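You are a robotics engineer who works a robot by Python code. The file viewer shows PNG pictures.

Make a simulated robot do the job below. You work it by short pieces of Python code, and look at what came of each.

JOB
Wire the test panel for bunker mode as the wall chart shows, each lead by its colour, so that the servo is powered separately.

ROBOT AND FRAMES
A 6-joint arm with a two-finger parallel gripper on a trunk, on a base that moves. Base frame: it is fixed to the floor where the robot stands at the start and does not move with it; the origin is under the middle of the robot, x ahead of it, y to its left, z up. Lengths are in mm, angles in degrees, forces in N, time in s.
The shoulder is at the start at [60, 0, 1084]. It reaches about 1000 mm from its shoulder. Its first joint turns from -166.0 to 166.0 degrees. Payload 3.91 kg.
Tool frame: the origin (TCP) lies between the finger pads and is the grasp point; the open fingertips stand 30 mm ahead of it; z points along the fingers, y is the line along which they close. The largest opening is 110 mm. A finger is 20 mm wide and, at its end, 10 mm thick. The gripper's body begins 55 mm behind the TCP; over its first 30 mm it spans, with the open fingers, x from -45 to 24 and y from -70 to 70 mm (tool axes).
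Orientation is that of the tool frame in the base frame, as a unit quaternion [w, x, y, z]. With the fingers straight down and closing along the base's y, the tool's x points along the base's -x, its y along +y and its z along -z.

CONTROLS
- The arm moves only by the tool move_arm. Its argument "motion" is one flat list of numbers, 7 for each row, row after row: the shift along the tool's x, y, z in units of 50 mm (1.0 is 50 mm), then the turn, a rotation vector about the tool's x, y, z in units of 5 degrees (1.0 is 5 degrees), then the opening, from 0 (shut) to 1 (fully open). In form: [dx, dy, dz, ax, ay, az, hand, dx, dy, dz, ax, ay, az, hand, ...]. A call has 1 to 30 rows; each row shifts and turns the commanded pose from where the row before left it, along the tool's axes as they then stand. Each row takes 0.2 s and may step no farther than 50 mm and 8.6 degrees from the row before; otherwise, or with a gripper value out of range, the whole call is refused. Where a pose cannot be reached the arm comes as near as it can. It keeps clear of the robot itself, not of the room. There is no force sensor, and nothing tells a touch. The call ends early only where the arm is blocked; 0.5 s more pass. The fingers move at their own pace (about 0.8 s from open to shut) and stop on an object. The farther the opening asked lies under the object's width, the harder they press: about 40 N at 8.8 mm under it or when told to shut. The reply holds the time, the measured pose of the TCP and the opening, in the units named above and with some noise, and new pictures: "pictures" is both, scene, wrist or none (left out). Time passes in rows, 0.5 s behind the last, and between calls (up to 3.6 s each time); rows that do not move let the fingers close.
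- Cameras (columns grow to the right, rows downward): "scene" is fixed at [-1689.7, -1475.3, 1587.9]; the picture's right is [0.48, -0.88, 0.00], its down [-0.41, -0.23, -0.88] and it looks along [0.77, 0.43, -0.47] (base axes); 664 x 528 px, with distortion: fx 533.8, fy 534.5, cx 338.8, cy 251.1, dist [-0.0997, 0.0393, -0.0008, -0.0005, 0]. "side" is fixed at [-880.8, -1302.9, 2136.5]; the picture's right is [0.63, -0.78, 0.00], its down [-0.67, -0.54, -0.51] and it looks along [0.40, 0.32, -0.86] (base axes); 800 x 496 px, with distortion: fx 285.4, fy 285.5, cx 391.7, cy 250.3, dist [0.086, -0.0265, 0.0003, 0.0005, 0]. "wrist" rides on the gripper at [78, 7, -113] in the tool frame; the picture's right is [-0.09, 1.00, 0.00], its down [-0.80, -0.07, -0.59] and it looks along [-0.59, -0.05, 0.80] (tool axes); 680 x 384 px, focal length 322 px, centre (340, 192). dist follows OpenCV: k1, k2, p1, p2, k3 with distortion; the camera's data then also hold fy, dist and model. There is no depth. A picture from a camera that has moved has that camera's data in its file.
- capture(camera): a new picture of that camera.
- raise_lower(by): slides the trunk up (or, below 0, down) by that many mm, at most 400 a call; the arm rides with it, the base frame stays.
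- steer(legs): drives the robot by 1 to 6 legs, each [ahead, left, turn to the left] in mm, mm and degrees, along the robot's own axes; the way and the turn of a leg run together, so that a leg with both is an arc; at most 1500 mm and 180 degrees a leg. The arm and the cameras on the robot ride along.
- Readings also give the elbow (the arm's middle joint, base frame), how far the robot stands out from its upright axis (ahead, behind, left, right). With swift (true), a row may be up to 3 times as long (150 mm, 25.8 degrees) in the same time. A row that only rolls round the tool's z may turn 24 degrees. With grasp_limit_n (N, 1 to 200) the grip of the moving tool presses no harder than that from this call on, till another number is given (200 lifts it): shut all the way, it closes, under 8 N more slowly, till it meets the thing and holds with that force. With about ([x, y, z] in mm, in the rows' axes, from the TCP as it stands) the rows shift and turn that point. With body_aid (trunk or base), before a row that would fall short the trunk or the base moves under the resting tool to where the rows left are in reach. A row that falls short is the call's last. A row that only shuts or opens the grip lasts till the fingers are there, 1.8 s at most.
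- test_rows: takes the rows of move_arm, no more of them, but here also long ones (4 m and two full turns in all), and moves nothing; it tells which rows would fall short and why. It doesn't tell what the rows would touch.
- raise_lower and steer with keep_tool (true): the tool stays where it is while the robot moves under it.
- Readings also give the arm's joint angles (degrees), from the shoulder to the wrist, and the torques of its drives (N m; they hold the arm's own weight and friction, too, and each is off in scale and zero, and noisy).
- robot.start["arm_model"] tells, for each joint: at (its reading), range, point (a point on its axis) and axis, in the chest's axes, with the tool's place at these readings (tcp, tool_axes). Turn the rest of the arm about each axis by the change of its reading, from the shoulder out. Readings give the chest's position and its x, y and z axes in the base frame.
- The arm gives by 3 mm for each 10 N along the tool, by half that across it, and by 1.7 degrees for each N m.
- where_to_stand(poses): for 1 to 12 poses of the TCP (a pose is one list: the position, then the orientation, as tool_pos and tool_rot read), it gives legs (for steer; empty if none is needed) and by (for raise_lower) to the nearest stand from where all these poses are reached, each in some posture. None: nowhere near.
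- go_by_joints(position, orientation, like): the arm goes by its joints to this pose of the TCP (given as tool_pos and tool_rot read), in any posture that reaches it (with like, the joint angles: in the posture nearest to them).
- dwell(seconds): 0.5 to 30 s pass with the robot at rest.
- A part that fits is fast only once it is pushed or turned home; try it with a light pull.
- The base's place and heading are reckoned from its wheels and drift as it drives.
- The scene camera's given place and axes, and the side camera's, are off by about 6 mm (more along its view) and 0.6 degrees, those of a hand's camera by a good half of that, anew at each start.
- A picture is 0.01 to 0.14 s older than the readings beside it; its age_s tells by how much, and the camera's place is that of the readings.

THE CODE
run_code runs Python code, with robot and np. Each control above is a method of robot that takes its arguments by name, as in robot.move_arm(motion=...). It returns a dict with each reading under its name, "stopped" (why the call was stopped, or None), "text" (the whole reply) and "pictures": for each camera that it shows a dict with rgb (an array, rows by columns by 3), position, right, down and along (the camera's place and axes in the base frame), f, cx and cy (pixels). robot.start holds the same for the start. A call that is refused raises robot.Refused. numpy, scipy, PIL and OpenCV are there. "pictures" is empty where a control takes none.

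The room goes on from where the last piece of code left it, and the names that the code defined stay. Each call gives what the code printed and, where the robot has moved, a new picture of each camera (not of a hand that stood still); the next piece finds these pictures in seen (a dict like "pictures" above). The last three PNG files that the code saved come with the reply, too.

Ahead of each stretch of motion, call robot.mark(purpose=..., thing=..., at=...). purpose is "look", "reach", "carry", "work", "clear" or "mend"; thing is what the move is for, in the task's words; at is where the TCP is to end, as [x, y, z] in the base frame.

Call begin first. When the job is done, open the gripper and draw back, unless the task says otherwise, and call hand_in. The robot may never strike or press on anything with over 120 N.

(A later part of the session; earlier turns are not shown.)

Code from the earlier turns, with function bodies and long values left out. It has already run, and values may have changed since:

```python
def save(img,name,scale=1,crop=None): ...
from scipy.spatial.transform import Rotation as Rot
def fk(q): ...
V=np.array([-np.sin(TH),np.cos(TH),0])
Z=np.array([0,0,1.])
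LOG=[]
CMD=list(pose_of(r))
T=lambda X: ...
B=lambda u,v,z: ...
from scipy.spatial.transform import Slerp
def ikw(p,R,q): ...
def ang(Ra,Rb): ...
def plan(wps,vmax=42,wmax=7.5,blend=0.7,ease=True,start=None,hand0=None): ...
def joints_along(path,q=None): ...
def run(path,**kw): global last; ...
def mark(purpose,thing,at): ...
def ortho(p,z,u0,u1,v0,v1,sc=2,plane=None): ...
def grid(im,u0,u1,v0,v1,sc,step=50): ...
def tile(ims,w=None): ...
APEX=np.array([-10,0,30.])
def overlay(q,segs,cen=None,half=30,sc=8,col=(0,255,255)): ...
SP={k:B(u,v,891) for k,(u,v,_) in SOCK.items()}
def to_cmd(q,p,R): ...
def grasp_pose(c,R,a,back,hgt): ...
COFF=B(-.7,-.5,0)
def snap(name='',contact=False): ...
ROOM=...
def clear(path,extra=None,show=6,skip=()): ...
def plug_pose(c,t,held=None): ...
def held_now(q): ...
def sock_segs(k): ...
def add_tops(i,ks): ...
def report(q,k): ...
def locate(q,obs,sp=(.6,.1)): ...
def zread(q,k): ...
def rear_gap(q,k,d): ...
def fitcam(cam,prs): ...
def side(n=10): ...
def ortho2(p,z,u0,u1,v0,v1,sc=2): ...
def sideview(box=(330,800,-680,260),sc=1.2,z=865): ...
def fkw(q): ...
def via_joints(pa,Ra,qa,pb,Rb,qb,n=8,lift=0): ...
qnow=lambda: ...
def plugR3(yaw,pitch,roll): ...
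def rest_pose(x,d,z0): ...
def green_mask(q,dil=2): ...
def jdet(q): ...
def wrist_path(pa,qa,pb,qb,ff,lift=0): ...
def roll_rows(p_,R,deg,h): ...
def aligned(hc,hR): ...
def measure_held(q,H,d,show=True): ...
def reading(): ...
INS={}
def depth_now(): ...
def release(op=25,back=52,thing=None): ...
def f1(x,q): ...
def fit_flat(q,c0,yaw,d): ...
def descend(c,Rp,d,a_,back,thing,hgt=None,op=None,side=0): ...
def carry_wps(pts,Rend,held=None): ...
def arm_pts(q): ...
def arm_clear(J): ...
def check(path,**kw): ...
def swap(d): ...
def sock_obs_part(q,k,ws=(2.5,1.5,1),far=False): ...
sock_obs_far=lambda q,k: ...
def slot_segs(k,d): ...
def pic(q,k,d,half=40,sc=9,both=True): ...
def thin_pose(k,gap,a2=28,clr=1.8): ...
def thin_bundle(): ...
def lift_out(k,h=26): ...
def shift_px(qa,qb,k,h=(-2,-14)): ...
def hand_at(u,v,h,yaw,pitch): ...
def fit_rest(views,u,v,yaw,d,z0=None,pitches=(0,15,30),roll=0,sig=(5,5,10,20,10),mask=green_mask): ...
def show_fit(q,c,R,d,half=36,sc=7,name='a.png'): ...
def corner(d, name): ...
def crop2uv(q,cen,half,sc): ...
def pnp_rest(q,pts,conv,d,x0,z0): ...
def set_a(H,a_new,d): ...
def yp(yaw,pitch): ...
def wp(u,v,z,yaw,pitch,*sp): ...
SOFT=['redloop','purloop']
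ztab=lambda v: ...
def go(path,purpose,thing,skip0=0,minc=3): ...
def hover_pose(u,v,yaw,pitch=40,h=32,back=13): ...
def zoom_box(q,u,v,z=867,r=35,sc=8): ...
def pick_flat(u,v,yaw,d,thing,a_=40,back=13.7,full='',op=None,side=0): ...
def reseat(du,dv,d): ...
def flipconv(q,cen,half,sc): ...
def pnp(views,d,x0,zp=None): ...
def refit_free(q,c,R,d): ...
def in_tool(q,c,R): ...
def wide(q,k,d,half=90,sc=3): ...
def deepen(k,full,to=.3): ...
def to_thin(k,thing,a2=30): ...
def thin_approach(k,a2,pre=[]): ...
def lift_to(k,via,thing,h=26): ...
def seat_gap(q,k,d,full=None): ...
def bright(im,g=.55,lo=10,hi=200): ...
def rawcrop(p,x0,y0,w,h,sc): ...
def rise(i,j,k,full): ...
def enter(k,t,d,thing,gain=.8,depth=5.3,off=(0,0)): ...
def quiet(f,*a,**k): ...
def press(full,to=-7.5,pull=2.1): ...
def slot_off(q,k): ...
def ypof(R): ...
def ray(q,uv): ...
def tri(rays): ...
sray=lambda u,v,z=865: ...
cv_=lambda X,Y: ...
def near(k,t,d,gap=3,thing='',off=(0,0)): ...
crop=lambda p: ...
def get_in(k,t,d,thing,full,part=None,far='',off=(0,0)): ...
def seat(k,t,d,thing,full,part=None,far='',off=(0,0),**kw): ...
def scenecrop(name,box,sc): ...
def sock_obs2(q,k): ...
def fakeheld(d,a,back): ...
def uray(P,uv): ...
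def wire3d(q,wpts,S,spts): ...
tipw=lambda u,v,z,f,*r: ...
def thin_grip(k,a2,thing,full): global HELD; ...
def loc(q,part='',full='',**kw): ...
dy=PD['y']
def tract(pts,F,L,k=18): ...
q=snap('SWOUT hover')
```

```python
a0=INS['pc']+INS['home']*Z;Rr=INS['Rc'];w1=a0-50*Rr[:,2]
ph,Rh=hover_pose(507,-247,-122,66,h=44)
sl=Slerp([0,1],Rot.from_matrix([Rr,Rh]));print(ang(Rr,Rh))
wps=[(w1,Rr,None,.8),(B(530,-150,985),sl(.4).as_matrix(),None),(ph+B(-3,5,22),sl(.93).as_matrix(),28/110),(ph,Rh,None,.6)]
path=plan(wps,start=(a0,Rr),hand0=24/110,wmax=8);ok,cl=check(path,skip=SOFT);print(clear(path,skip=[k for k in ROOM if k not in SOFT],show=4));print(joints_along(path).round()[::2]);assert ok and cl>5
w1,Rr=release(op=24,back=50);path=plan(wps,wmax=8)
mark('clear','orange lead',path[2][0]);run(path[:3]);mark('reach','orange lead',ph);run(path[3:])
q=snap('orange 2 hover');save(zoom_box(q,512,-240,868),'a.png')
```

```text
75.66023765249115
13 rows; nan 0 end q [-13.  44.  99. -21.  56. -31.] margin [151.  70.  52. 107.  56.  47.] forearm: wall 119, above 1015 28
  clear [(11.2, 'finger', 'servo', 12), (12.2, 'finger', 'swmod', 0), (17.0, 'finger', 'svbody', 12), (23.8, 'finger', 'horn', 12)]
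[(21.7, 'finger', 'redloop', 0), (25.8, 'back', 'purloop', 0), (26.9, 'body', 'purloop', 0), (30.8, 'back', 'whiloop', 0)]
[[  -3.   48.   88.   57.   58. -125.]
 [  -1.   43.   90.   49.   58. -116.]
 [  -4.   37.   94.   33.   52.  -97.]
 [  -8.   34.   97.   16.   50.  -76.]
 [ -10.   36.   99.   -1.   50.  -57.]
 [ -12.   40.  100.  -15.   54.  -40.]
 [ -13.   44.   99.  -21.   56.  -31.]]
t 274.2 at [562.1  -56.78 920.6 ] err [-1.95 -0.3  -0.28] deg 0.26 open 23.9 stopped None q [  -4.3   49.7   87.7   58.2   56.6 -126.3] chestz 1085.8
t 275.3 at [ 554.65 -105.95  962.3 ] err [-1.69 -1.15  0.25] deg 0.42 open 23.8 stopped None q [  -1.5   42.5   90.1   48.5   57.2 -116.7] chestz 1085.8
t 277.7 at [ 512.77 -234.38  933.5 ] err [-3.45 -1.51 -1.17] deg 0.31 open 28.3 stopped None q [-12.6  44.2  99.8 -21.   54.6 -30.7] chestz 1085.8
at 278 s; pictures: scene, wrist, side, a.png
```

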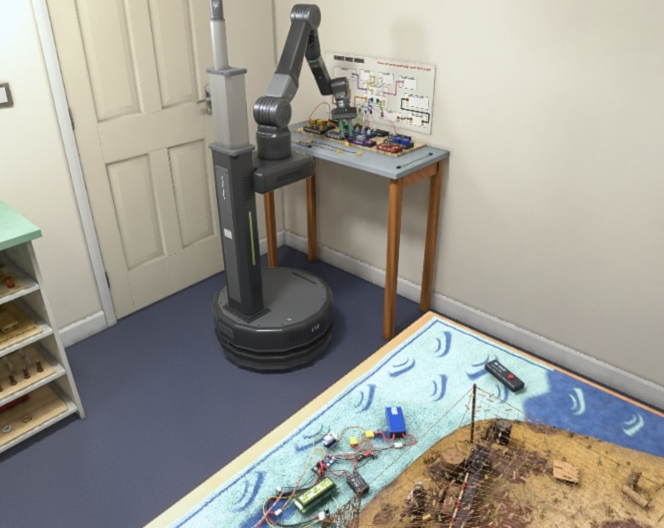

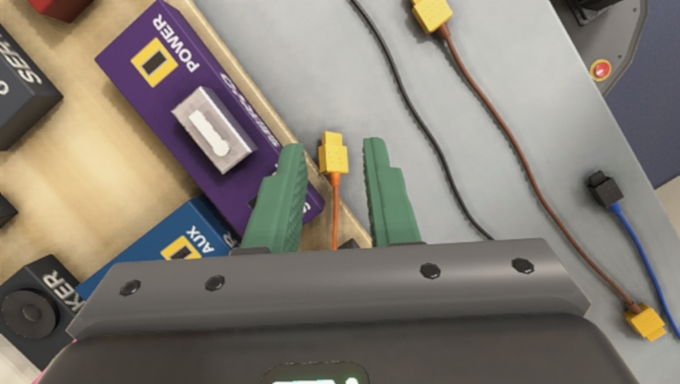

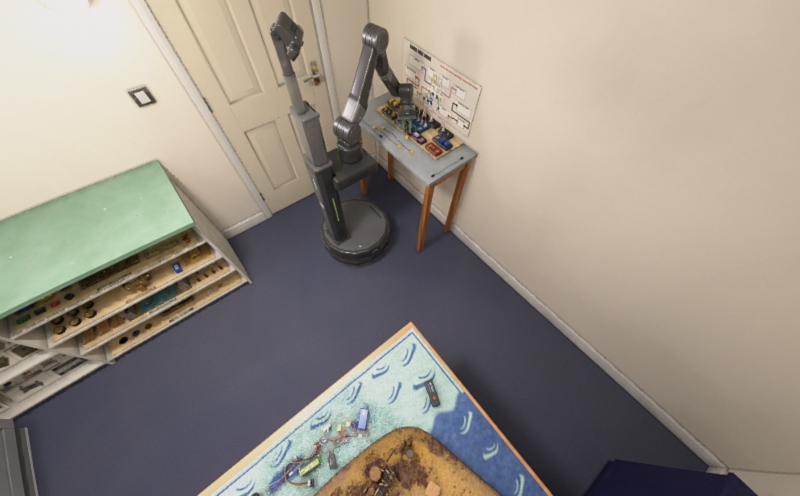

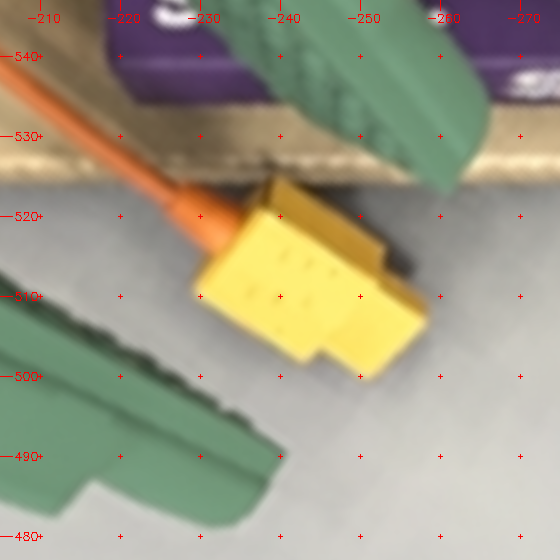

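```python
loc(q,full='SPOW')
cen=B(512,-243,868)
im=overlay(q,[],cen=cen,half=30,sc=16);save(im,'a.png')
```

```text
loc res {'SPOW': [0.0, 0.0]} shift [-0.24  0.63 -0.32]
at 278 s; pictures: a.png
```

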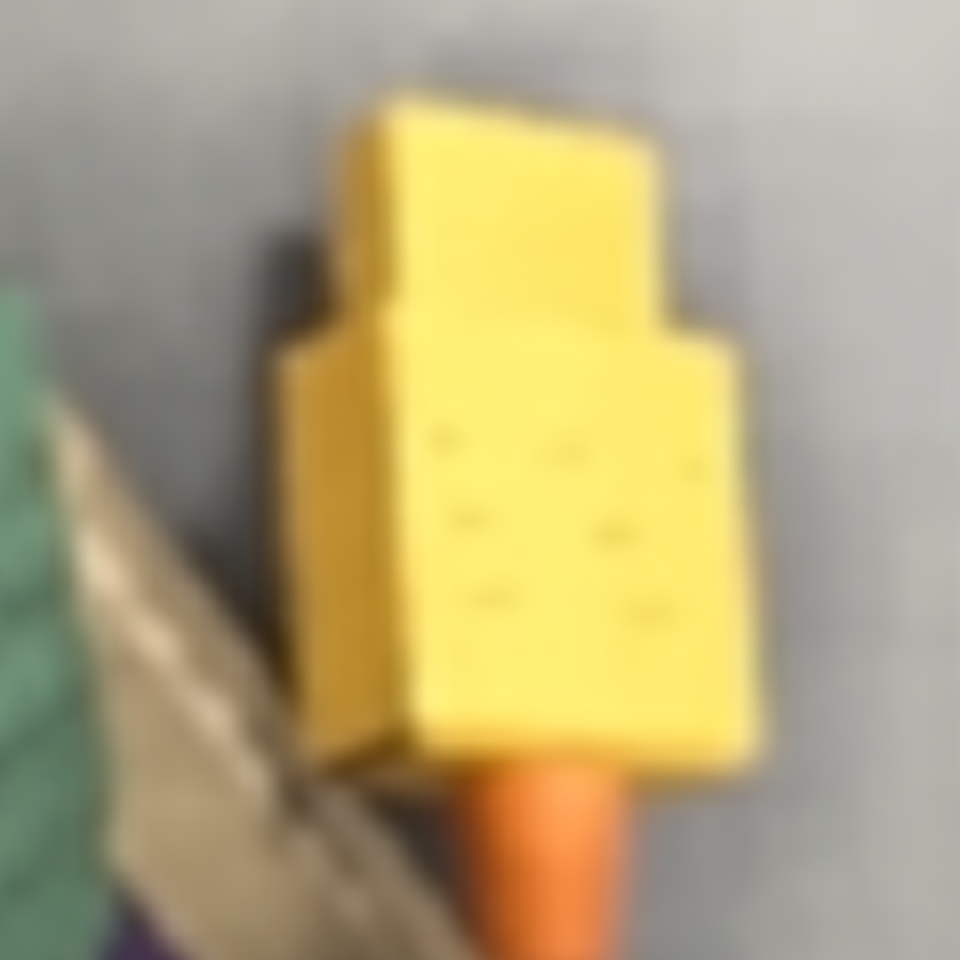

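```python
conv=crop2uv(q,cen,30,16)
pts=dict(nflt=(385,88),nfrt=(660,140),nflb=(333,135),bflt=(381,298),bfrt=(742,343),bflb=(275,355),brlt=(412,748),brrt=(772,778),brlb=(310,775))
c,Rp,x=pnp([(q,pts,conv)],dy,[508,-248,868,-122,22,25],(ztab(-245),.6))
show_fit(q,c,Rp,dy,half=30,sc=12)
ROOM['board']=(524,765,-517,124,800,871);ROOM['servo']=(532,582,-361,-218,800,892)
for a_ in(36,42,46):
  for hg in(-3.4,-2):
    pg,Rg=grasp_pose(c,Rp,a_,20*np.sin(np.radians(a_))+1.2,hg);print(a_,hg,T(Rg[:,2]),T(Rg[:,1]),ikw(pg,Rg,qnow())[0].round(),clear([(pg,Rg,22/110)],show=4))
```

```text
[ 508.57 -247.15  867.61 -121.75   21.34   35.78] res 0.75 sd [0.13 0.12 0.62 0.55 1.38 1.55] low 859.4
36 -3.4 [-0.01 -0.67 -0.74] [-0.58  0.61 -0.54] [-22.  52. 109. -52.  52.  32.] [(-1.5, 'finger', 'table', 0), (2.6, 'finger', 'servo', 0), (4.8, 'finger', 'board', 0), (10.6, 'body', 'recv', 0)]
36 -2 [-0.01 -0.67 -0.74] [-0.58  0.61 -0.54] [-22.  52. 109. -52.  52.  32.] [(-0.4, 'finger', 'table', 0), (3.5, 'finger', 'servo', 0), (6.0, 'finger', 'board', 0), (12.0, 'body', 'recv', 0)]
42 -3.4 [ 0.07 -0.63 -0.78] [-0.58  0.61 -0.54] [-20.  50. 113. -60.  45.  37.] [(-0.9, 'finger', 'table', 0), (1.9, 'finger', 'servo', 0), (5.3, 'finger', 'board', 0), (19.9, 'body', 'recv', 0)]
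42 -2 [ 0.07 -0.63 -0.78] [-0.58  0.61 -0.54] [-20.  50. 114. -60.  45.  37.] [(0.2, 'finger', 'table', 0), (2.8, 'finger', 'servo', 0), (6.4, 'finger', 'board', 0), (21.3, 'body', 'recv', 0)]
46 -3.4 [ 0.13 -0.59 -0.8 ] [-0.58  0.61 -0.54] [-19.  49. 116. -66.  41.  42.] [(-0.5, 'finger', 'table', 0), (1.4, 'finger', 'servo', 0), (5.7, 'finger', 'board', 0), (24.6, 'finger', 'svbody', 0)]
46 -2 [ 0.13 -0.59 -0.8 ] [-0.58  0.61 -0.54] [-19.  49. 117. -66.  41.  42.] [(0.5, 'finger', 'table', 0), (2.4, 'finger', 'servo', 0), (6.8, 'finger', 'board', 0), (25.2, 'finger', 'svbody', 0)]
at 278 s; pictures: a.png
```

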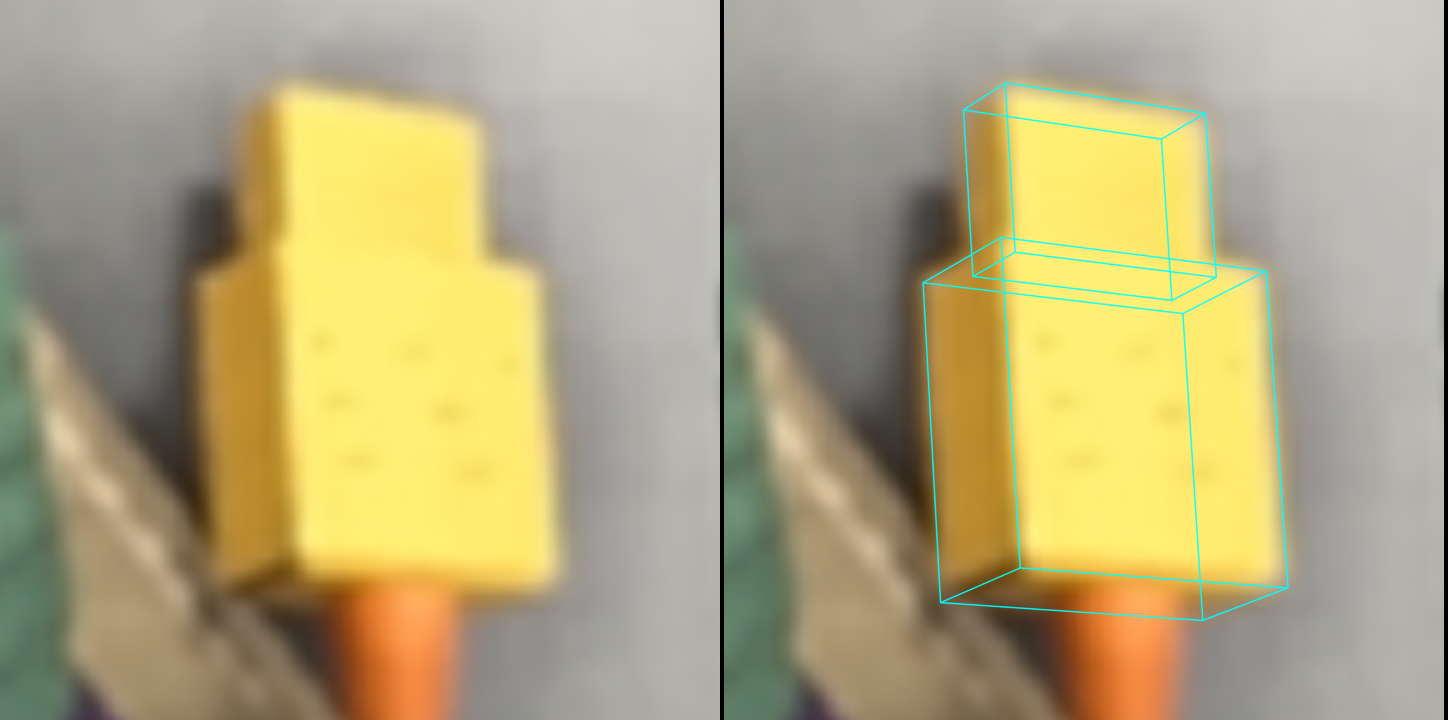

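```python
pg,Rg=grasp_pose(c,Rp,41,14.3,-2.0);print(clear([(pg,Rg,21/110)],show=3))
off=.5*(q['cp']-q['hp'])-.5*COFF
path=plan([(pg+off-34*Rg[:,2],Rg,23/110),(pg+off-14*Rg[:,2],Rg,21.5/110,.6)],vmax=20,wmax=7.5,blend=.5)
print([T(a+R_@APEX).round().tolist() for a,R_,h in path])
go(path,'reach','orange lead',0,minc=1.5);q1=q;q=snap('orange 2 near');loc(q,full='SPOW')
c2,R2=refit_free(q,c,Rp,dy);H0=in_tool(q,c2,R2);show_fit(q,c2,R2,dy,half=30,sc=14)
```

```text
[(0.3, 'finger', 'table', 0), (3.3, 'finger', 'servo', 0), (6.1, 'finger', 'board', 0)]
[[515.0, -233.0, 902.0], [516.0, -229.0, 901.0], [516.0, -225.0, 900.0], [516.0, -221.0, 899.0], [517.0, -217.0, 898.0], [517.0, -217.0, 895.0], [517.0, -223.0, 888.0], [518.0, -227.0, 883.0]]
8 rows; nan 0 end q [-22.  49. 112. -55.  48.  34.] margin [140.  69.  40. 109.  62. 138.] forearm: wall 187, above 1015 -17
  clear [(3.2, 'finger', 'servo', 7), (11.7, 'finger', 'table', 7), (13.9, 'finger', 'board', 7)]
  soft [(45.6, 'back', 'purloop', 0), (45.8, 'back', 'yelloop', 0), (46.6, 'back', 'whiloop', 0)]
t 280.5 at [ 505.56 -213.57  908.3 ] err [-2.17 -1.28 -0.97] deg 0.40 open 21.3 stopped None q [-22.   48.8 112.9 -56.4  47.8  34.8] chestz 1085.8
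loc res {'SPOW': [-0.0, -0.0]} shift [-0.02 -0.02  0.01]
refit [-0.36  0.69 -0.03] 0.11
in tool [ 0.02 -0.41 52.61] skew [-0.1   0.   -0.29] clear 10.5 apex [ 515.68 -227.84  881.93]
at 281 s; pictures: scene, wrist, side, a.png
```

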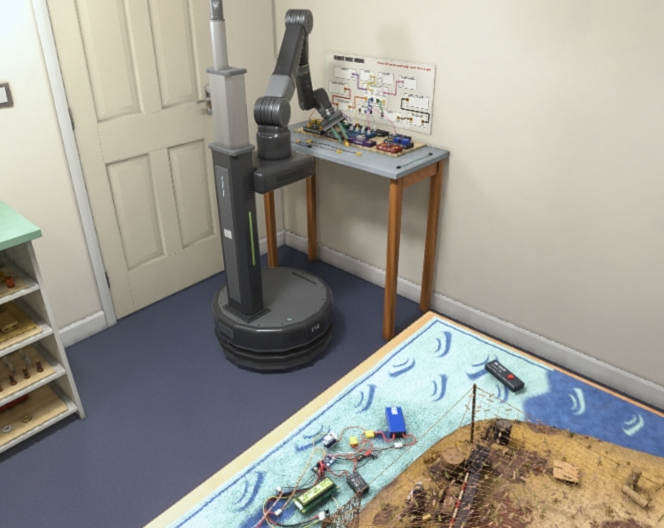

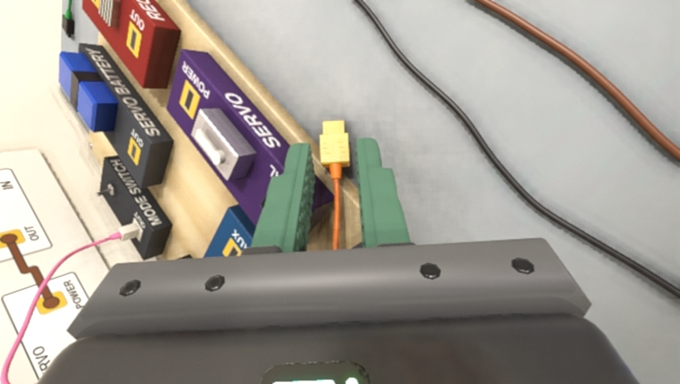

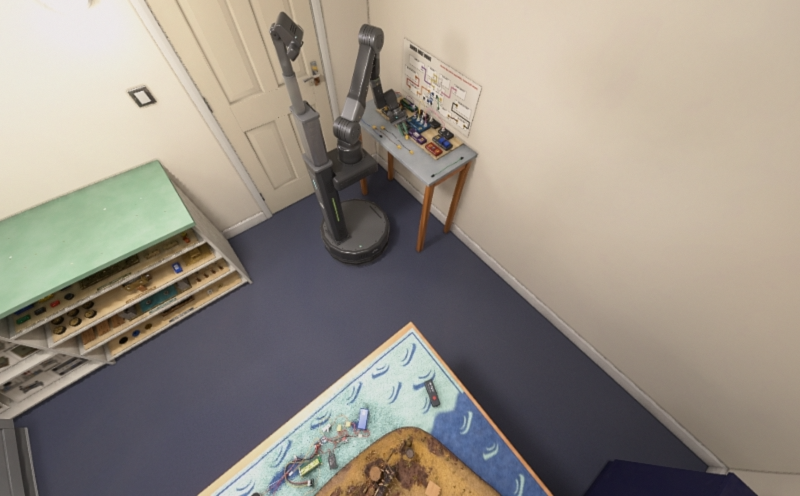

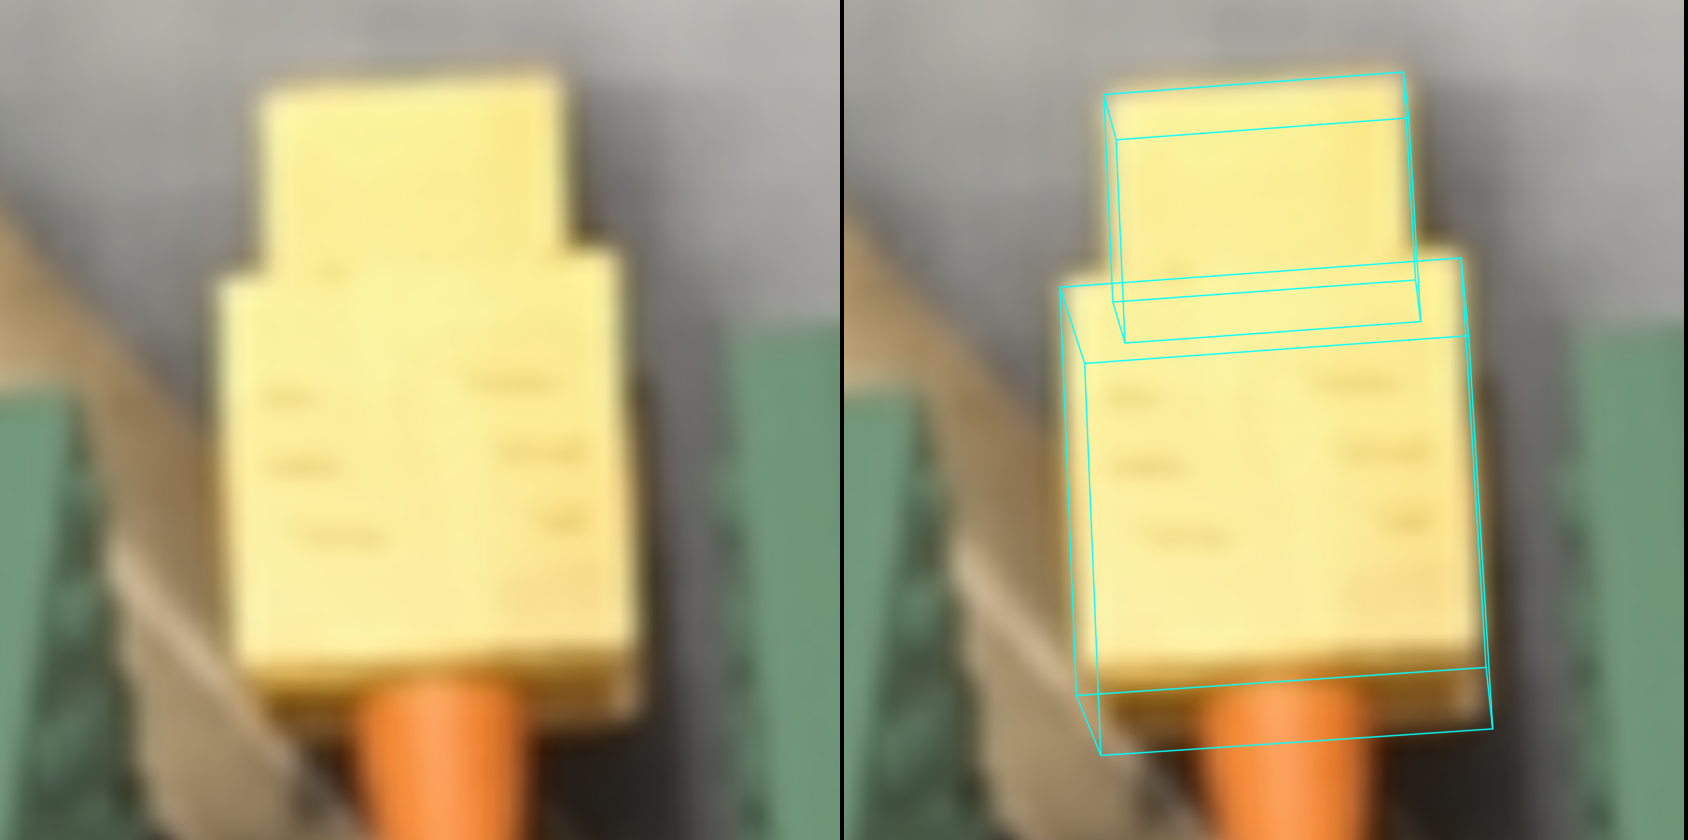

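```python
conv2=crop2uv(q,c2-5*R2[:,0],30,14)
pts2=dict(nflt=(260,93),nfrt=(562,70),bflt=(216,279),bfrt=(620,249),brlt=(236,680),brrt=(641,648),brlb=(260,742),brrb=(643,717))
dy2=dict(dy,L=16.5)
c3,R3,x3=pnp([(q1,pts,conv),(q,pts2,conv2)],dy2,x,(ztab(-245),1))
H0=in_tool(q,c3,R3)
pg,Rg=grasp_pose(c3,R3,41,14.3,-2.2);print(ang(Rg,q['hR']),clear([(pg,Rg,21/110)],show=2))
pc,Rc=to_cmd(q,pg,Rg);pc=pc+.3*(-COFF-(q['cp']-q['hp']))
path=plan([(pc,Rc,21/110)],vmax=9,blend=.4);mark('reach','orange lead',pg);run(path);q=snap('orange 2 down')
c2,R2=refit_free(q,c3,R3,dy2);H0=in_tool(q,c2,R2);show_fit(q,c2,R2,dy2,half=30,sc=12)
```

```text
[ 508.59 -247.06  868.77 -121.71   21.29   36.24] res 0.99 sd [0.11 0.09 0.22 0.48 0.72 1.12] low 860.5
in tool [ 0.58 -0.3  51.93] skew [ 0.35 -0.   -0.19] clear 10.4 apex [ 515.68 -227.84  881.93]
0.39880650111874666 [(1.2, 'finger', 'table', 0), (3.2, 'finger', 'servo', 0)]
t 281.6 at [ 505.49 -221.19  897.8 ] err [-3.16 -0.75 -1.49] deg 0.20 open 21.3 stopped None q [-20.6  50.1 113.  -58.5  46.4  36.7] chestz 1085.8
refit [0.34 0.19 0.15] 0.11
in tool [ 1.35 -1.15 39.53] skew [0.07 0.   0.44] clear 1.5 apex [ 516.59 -235.32  871.75]
at 282 s; pictures: scene, wrist, side, a.png
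```

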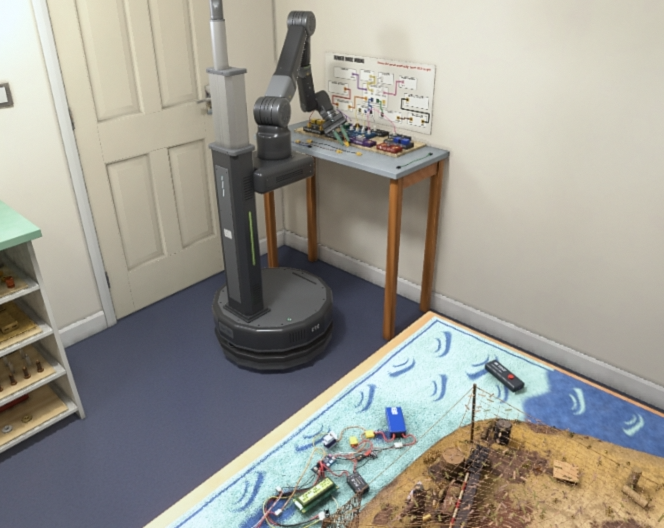

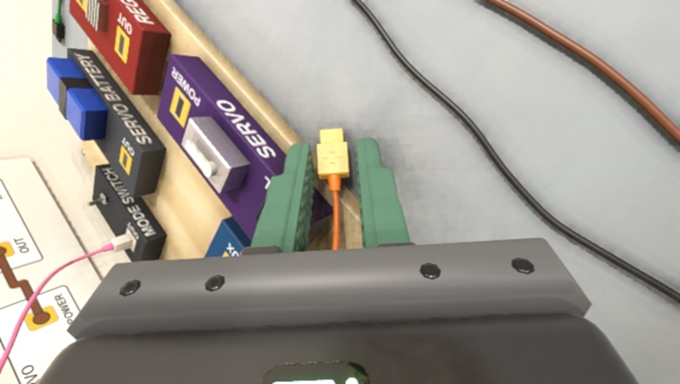

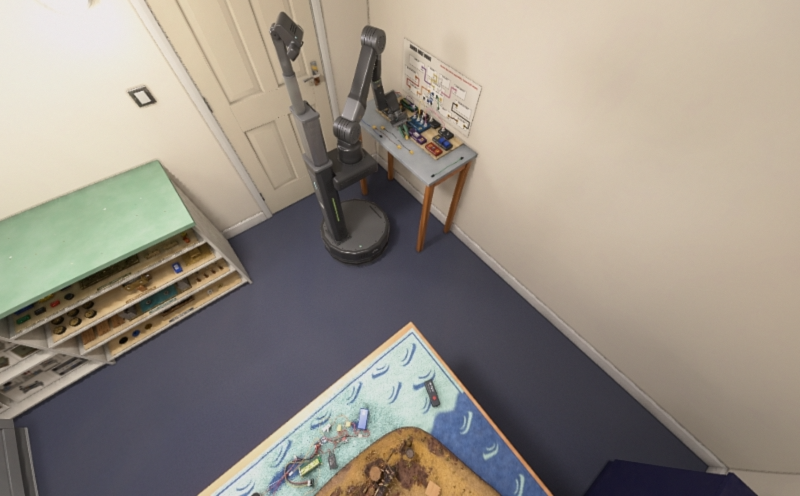

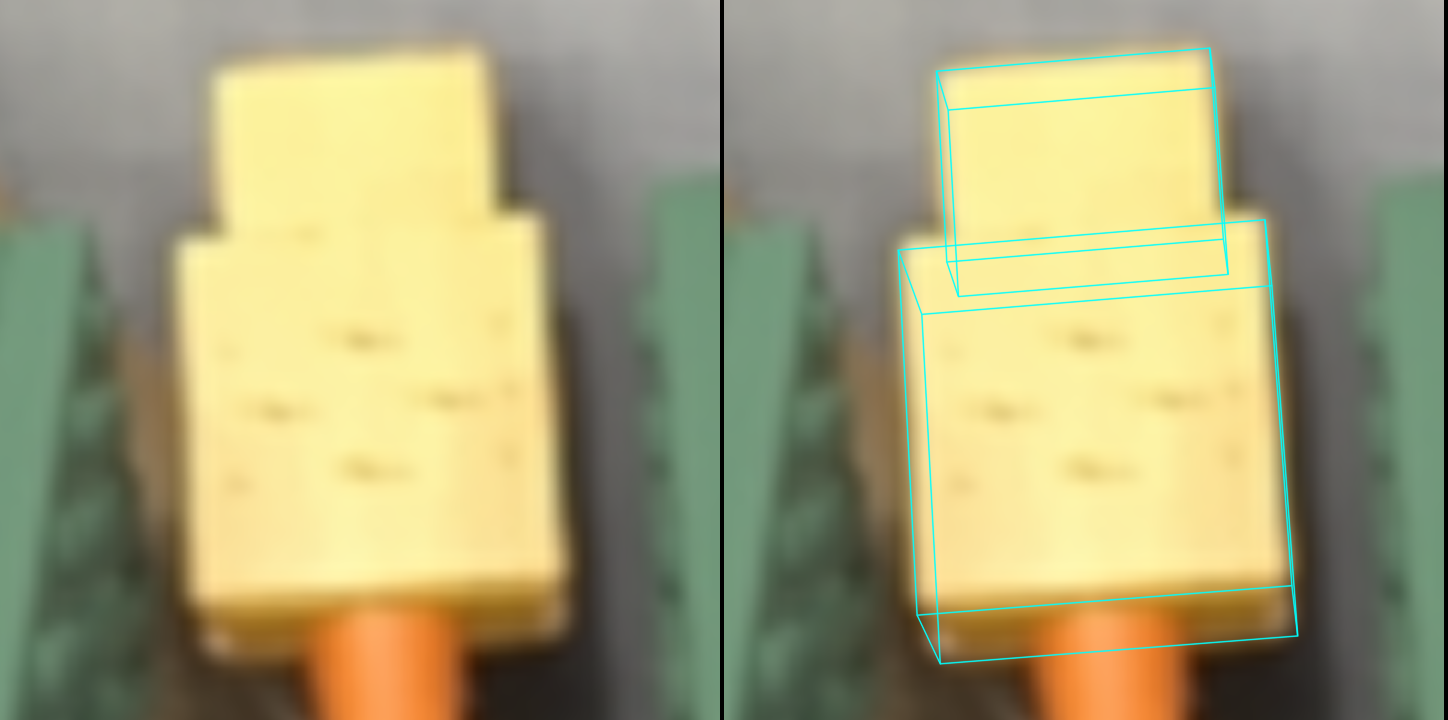

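```python
def grip_shift(mv): run([(CMD[0]+mv,CMD[1],0)]*4)
grip_shift(CMD[1][:,1]*-1.1);q=snap('orange 2 shut');HELD=measure_held(q,H0,dy2)
a,R=plug_pose(SP['POWER']+28*Z,-V);c0=held_now(q)[0];print(ang(CMD[1],R))
wps=carry_wps([(c0+B(-4,0,28),0,.7),(B(520,-240,935),.3),(B(560,-200,945),.75),(B(605,-158,932),.98)],R)+[(a-COFF,R,None,.5)]
path=plan(wps,vmax=35,wmax=8);check(path[1:],skip=SOFT);print(clear(path,skip=[k for k in ROOM if k not in SOFT],show=4))
```

```text
t 282.5 at [ 507.42 -221.56  898.2 ] err [-1.85 -0.45 -1.69] deg 0.20 open 14.3 stopped None q [-20.4  50.1 112.9 -58.4  46.4  36.4] chestz 1085.8
nose [-0.21 -0.04 12.25] e 0.05 rear [0.52]
held [ 1.21 -0.06 39.37] a=41.1 finger clearance 1.3
93.58349723065041
15 rows; nan 0 end q [   6.   50.   77.   46.   66. -120.] margin [144.  68.  36. 109.  49.  52.] forearm: wall 69, above 1015 4
  clear [(16.5, 'finger', 'servo', 0), (27.0, 'finger', 'board', 0), (29.1, 'finger', 'ctrl', 14), (29.5, 'finger', 'svbody', 0)]
[(-24.4, 'back', 'pinloop', 15), (-23.4, 'body', 'whiloop', 15), (-9.5, 'body', 'pinloop', 14), (-2.5, 'back', 'whiloop', 15)]
at 283 s; pictures: scene, wrist, side, a.png
```

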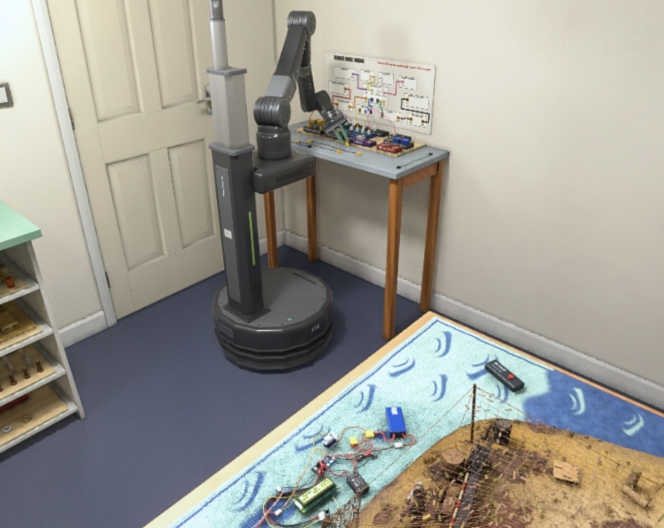

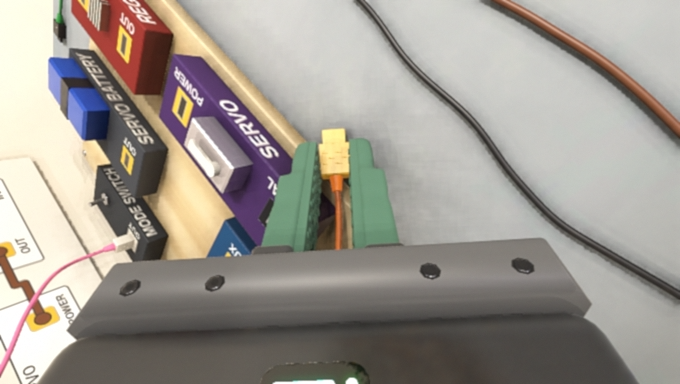

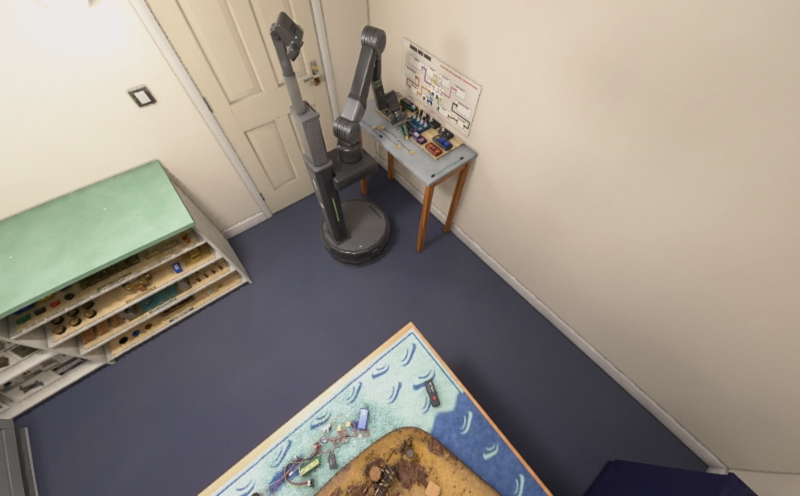

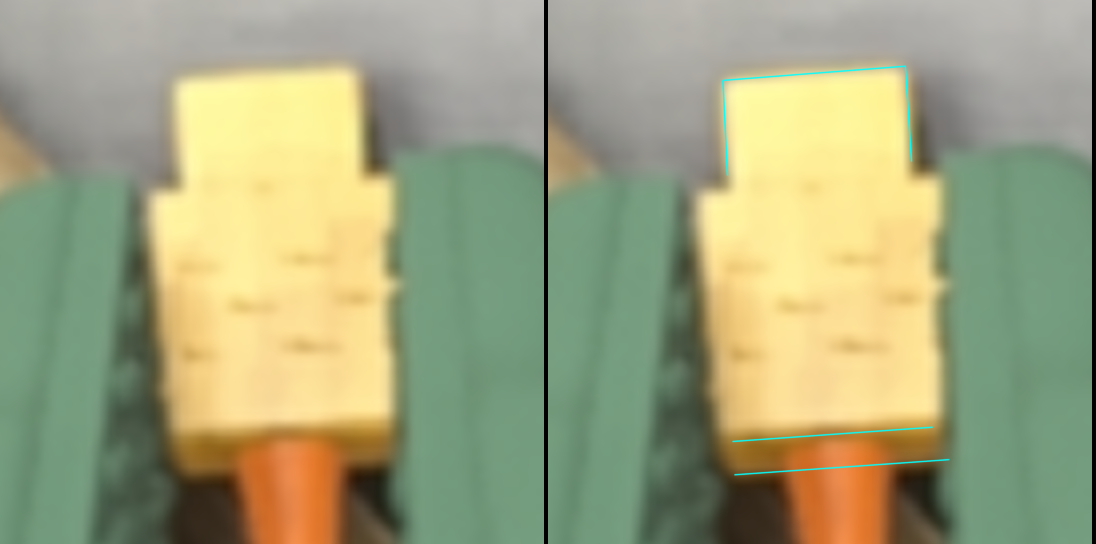

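```python
go(path,'carry','orange lead',1)
q=snap('POWER hover');loc(q,full='POWER RADIO SERVO',keep=True);report(q,'POWER');print(slot_off(q,'POWER'),slot_off(q,'RADIO'));save(wide(q,'POWER',dy,70,5),'a.png')
save(tile([scenecrop('scene',(300,80,420,170),8),scenecrop('side',(365,85,465,175),8)]),'c.png')
```

```text
15 rows; nan 0 end q [   6.   50.   77.   46.   66. -120.] margin [144.  68.  36. 109.  49.  52.] forearm: wall 69, above 1015 4
  clear [(16.5, 'finger', 'servo', 0), (27.0, 'finger', 'board', 0), (29.1, 'finger', 'ctrl', 14)]
  soft [(-24.4, 'back', 'pinloop', 14), (-23.4, 'body', 'whiloop', 14), (-9.5, 'body', 'pinloop', 13)]
t 286.2 at [ 618.38 -166.27  949.4 ] err [-1.   -1.16 -0.86] deg 0.26 open 14.3 stopped None q [   5.6   49.9   77.5   45.5   65.9 -120.1] chestz 1085.5
loc res {'POWER': [-0.0, -0.0], 'RADIO': [-0.0, 0.0], 'SERVO': [0.0, -0.0]} shift [-0.64 -0.23 -0.32]
plug-sock [-0.62 -0.85 27.13] cmd-hand [1.39 1.28 0.81] tilt [-0.13 -0.06 -0.09] torq [-0.73, -25.81, 1.15, -4.95, -0.3, 0.15, -0.04]
[0.04 0.84 6.57 2.59] [0.13 0.62 4.59 1.34]
at 286 s; pictures: scene, wrist, side, a.png, c.png
```

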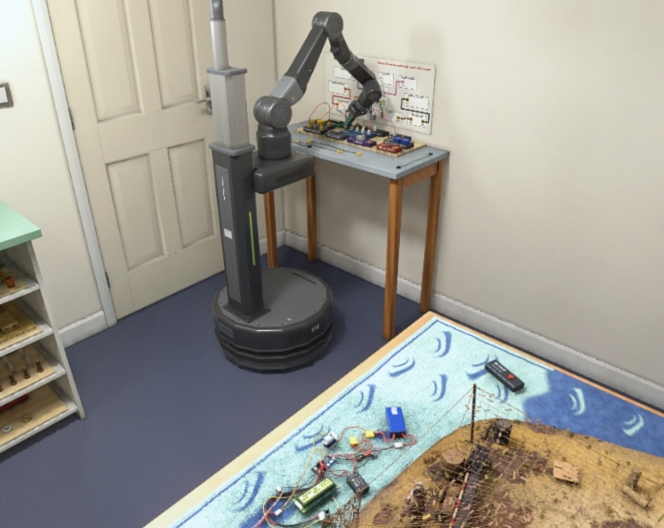

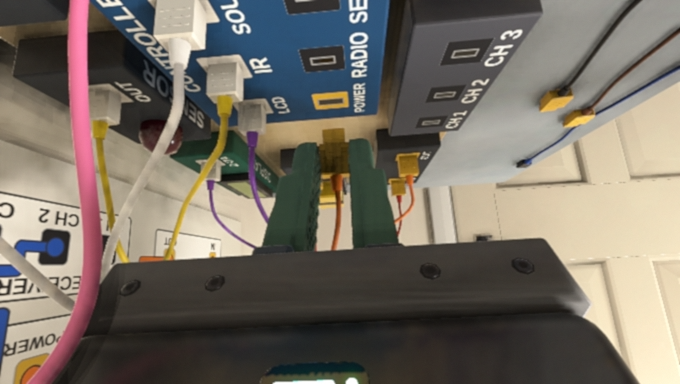

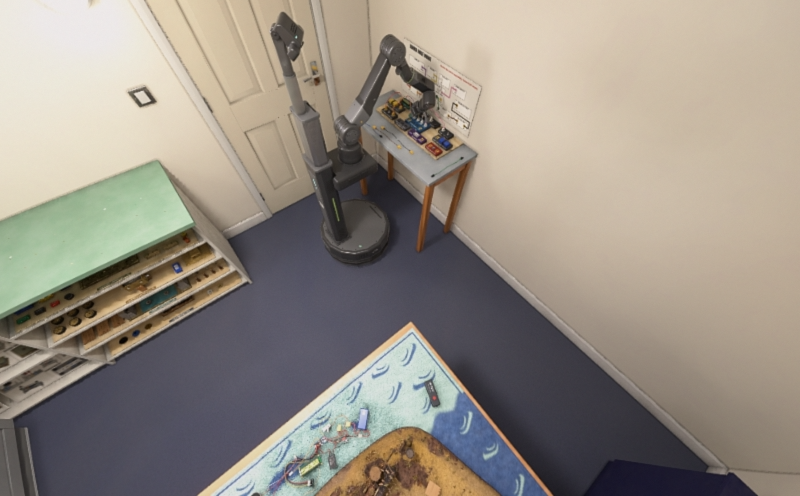

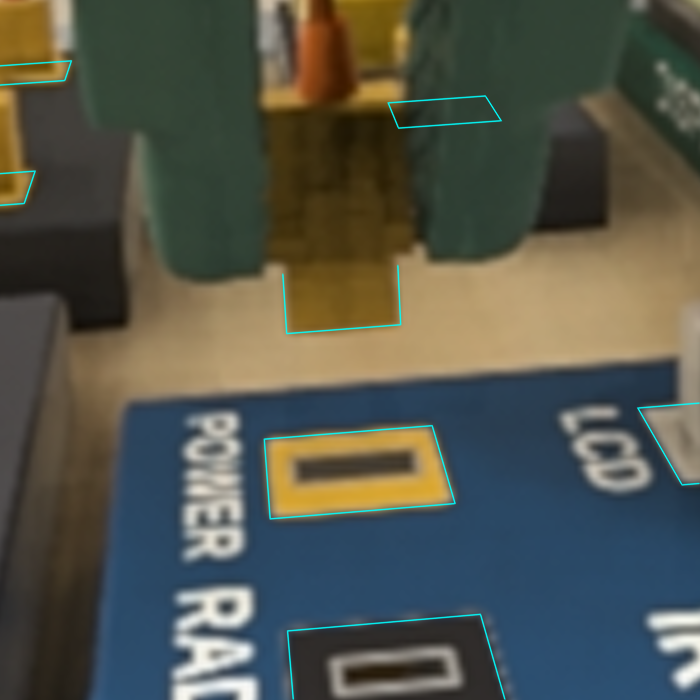

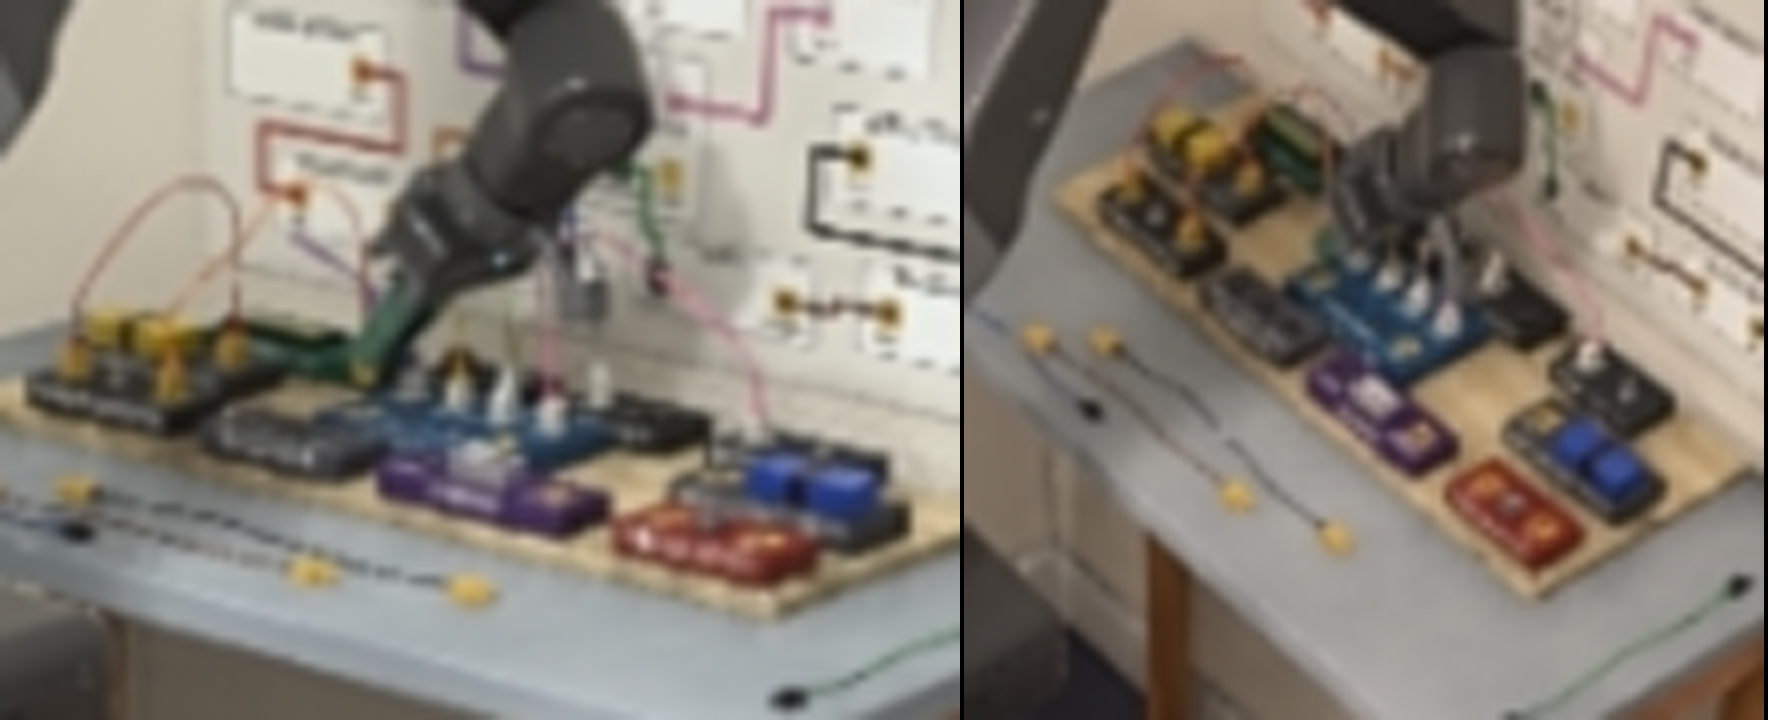

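```python
r=seat('POWER',-V,dy2,'orange lead','RADIO SERVO CH3',off=(0.05,.85))
```

```text
t 286.9 at [ 619.53 -164.16  933.3 ] err [-0.35 -0.4  -0.89] deg 0.44 open 14.3 stopped None q [   5.5   51.6   77.4   46.1   64.6 -121.4] chestz 1085.5
loc res {'RADIO': [-0.1, -0.1], 'SERVO': [0.1, 0.2], 'CH3': [0.1, -0.1], 'POWER': [-0.2, -0.0]} shift [-0.41 -0.62 -0.27]
plug-sock [ 0.09  0.58 11.05] cmd-hand [1.16 1.17 0.79] tilt [-0.32 -0.13 -0.13] torq [-1.17, -26.0, 0.61, -3.93, -0.48, 0.16, 0.01]
t 288.3 at [ 618.65 -166.11  928.6 ] err [-1.2  -2.57  1.9 ] deg 0.40 open 14.3 stopped None q [   5.8   52.5   77.1   46.7   64.9 -122.5] chestz 1085.6
   plug-sock [ 0.22 -0.27  5.79] cmd 3.7 torq [ -0.51 -20.83  -2.73  -1.2   -0.31  -0.07]
loc res {'RADIO': [-0.8, -0.0], 'SERVO': [0.1, 0.1], 'CH3': [0.1, -0.1]} shift [-0.56 -0.15  0.38]
!!! poor fit
plug-sock [-0.12 -0.16  6.13] cmd-hand [ 1.29  2.43 -1.53] tilt [ 0.25 -0.18  0.06] torq [-0.51, -20.83, 0.63, -2.73, -1.2, -0.31, -0.07]
t 289.3 at [ 619.13 -165.99  923.3 ] err [-0.71 -2.46  7.8 ] deg 1.05 open 14.3 stopped None q [   6.1   53.5   76.8   47.4   64.9 -123.5] chestz 1087.0
plug-sock [3.21 0.25 0.4 ] cmd-hand [-2.01  2.4  -6.68] tilt [ 0.96 -0.32  0.13] torq [0.39, -15.04, 0.69, -0.85, -2.37, -1.56, -0.11]
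t 290.1 at [ 619.13 -166.4   923.3 ] err [-0.72 -2.87 -2.04] deg 0.07 open 14.3 stopped None q [   5.6   52.8   77.2   46.4   64.3 -122.3] chestz 1085.2
plug-sock [-0.14 -0.11  0.61] cmd-hand [1.22 2.15 2.44] tilt [-0.19  0.    0.04] torq [-1.21, -27.76, 0.58, -4.81, -0.35, 0.77, -0.05]
rose by 0.21 hm 0.2
at 290 s; pictures: scene, wrist, side, a.png
```

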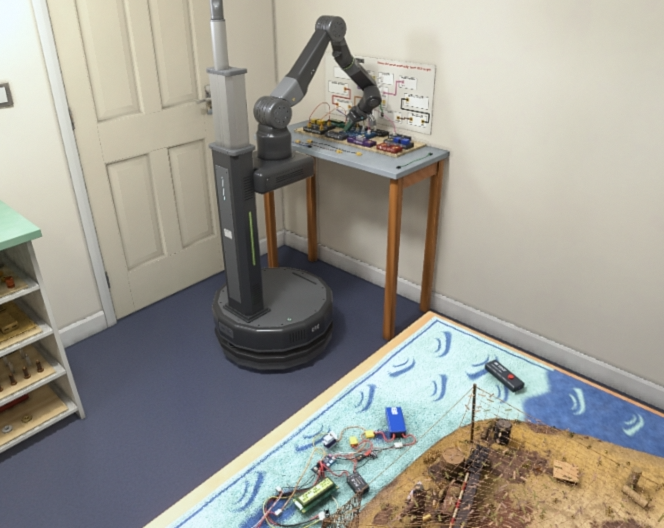

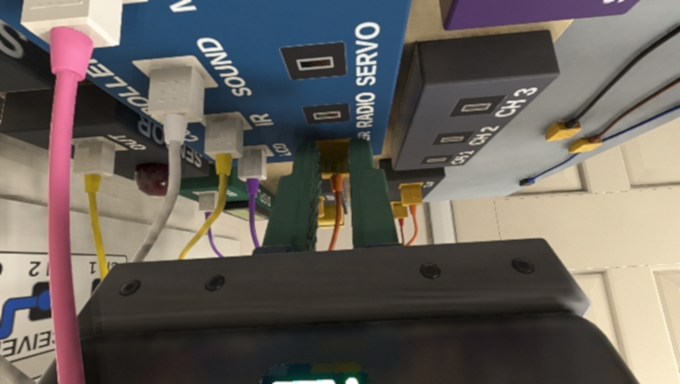

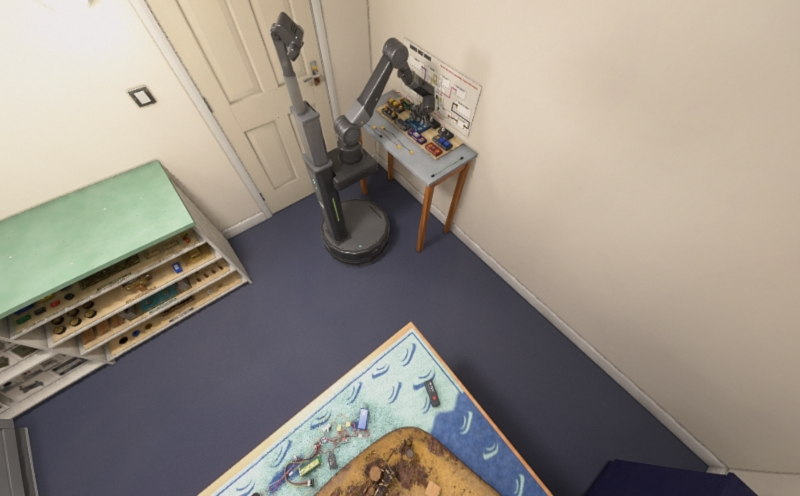

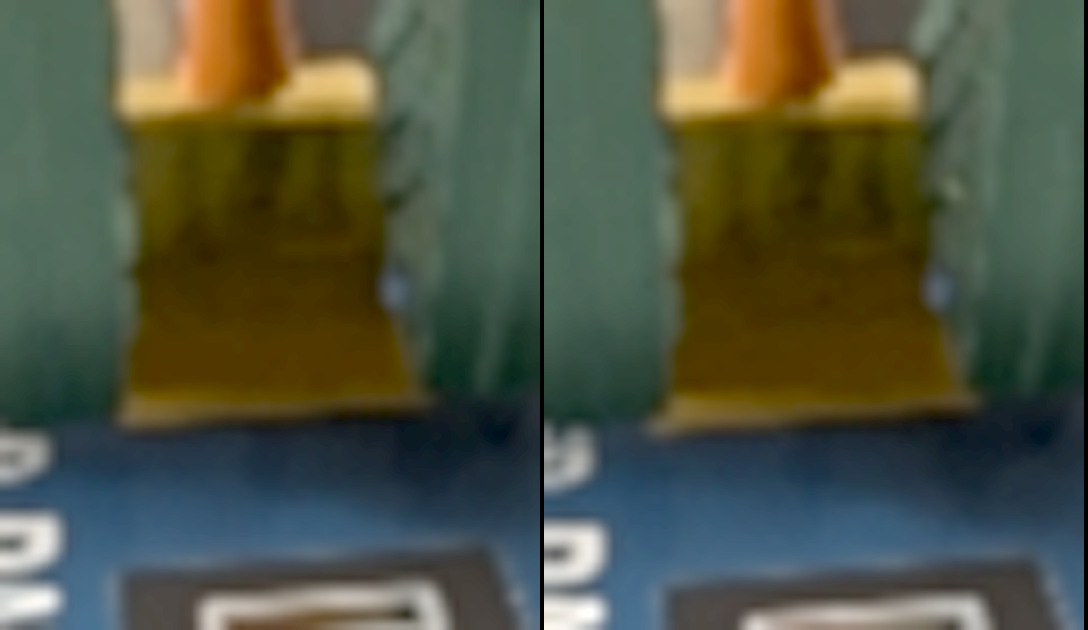

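```python
iO=[i for i,p in enumerate(LOG) if p['name']=='orange lead shut'][0];iH=[i for i,p in enumerate(LOG) if p['name']=='orange 2 hover'][0]
cg=B(418,-603,864);cb=B(384,-123,864)
g=lambda im:bright(im,.6,10,200)
save(tile([g(overlay(LOG[iO],[],cen=cg,half=28,sc=16)),g(overlay(LOG[iH],[],cen=cb,half=28,sc=16))]),'a.png')
save(tile([grid(ortho(LOG[i],892.2,606,632,v0-13,v0+13,sc=14),606,632,v0-13,v0+13,14,5) for i,v0 in((99,-213.6),(99,-177.7),(len(LOG)-5,-177.7),(len(LOG)-5,-213.6))]),'b.png')
print(LOG[-5]['name'])
```

```text
POWER hover
at 290 s; pictures: a.png, b.png
```

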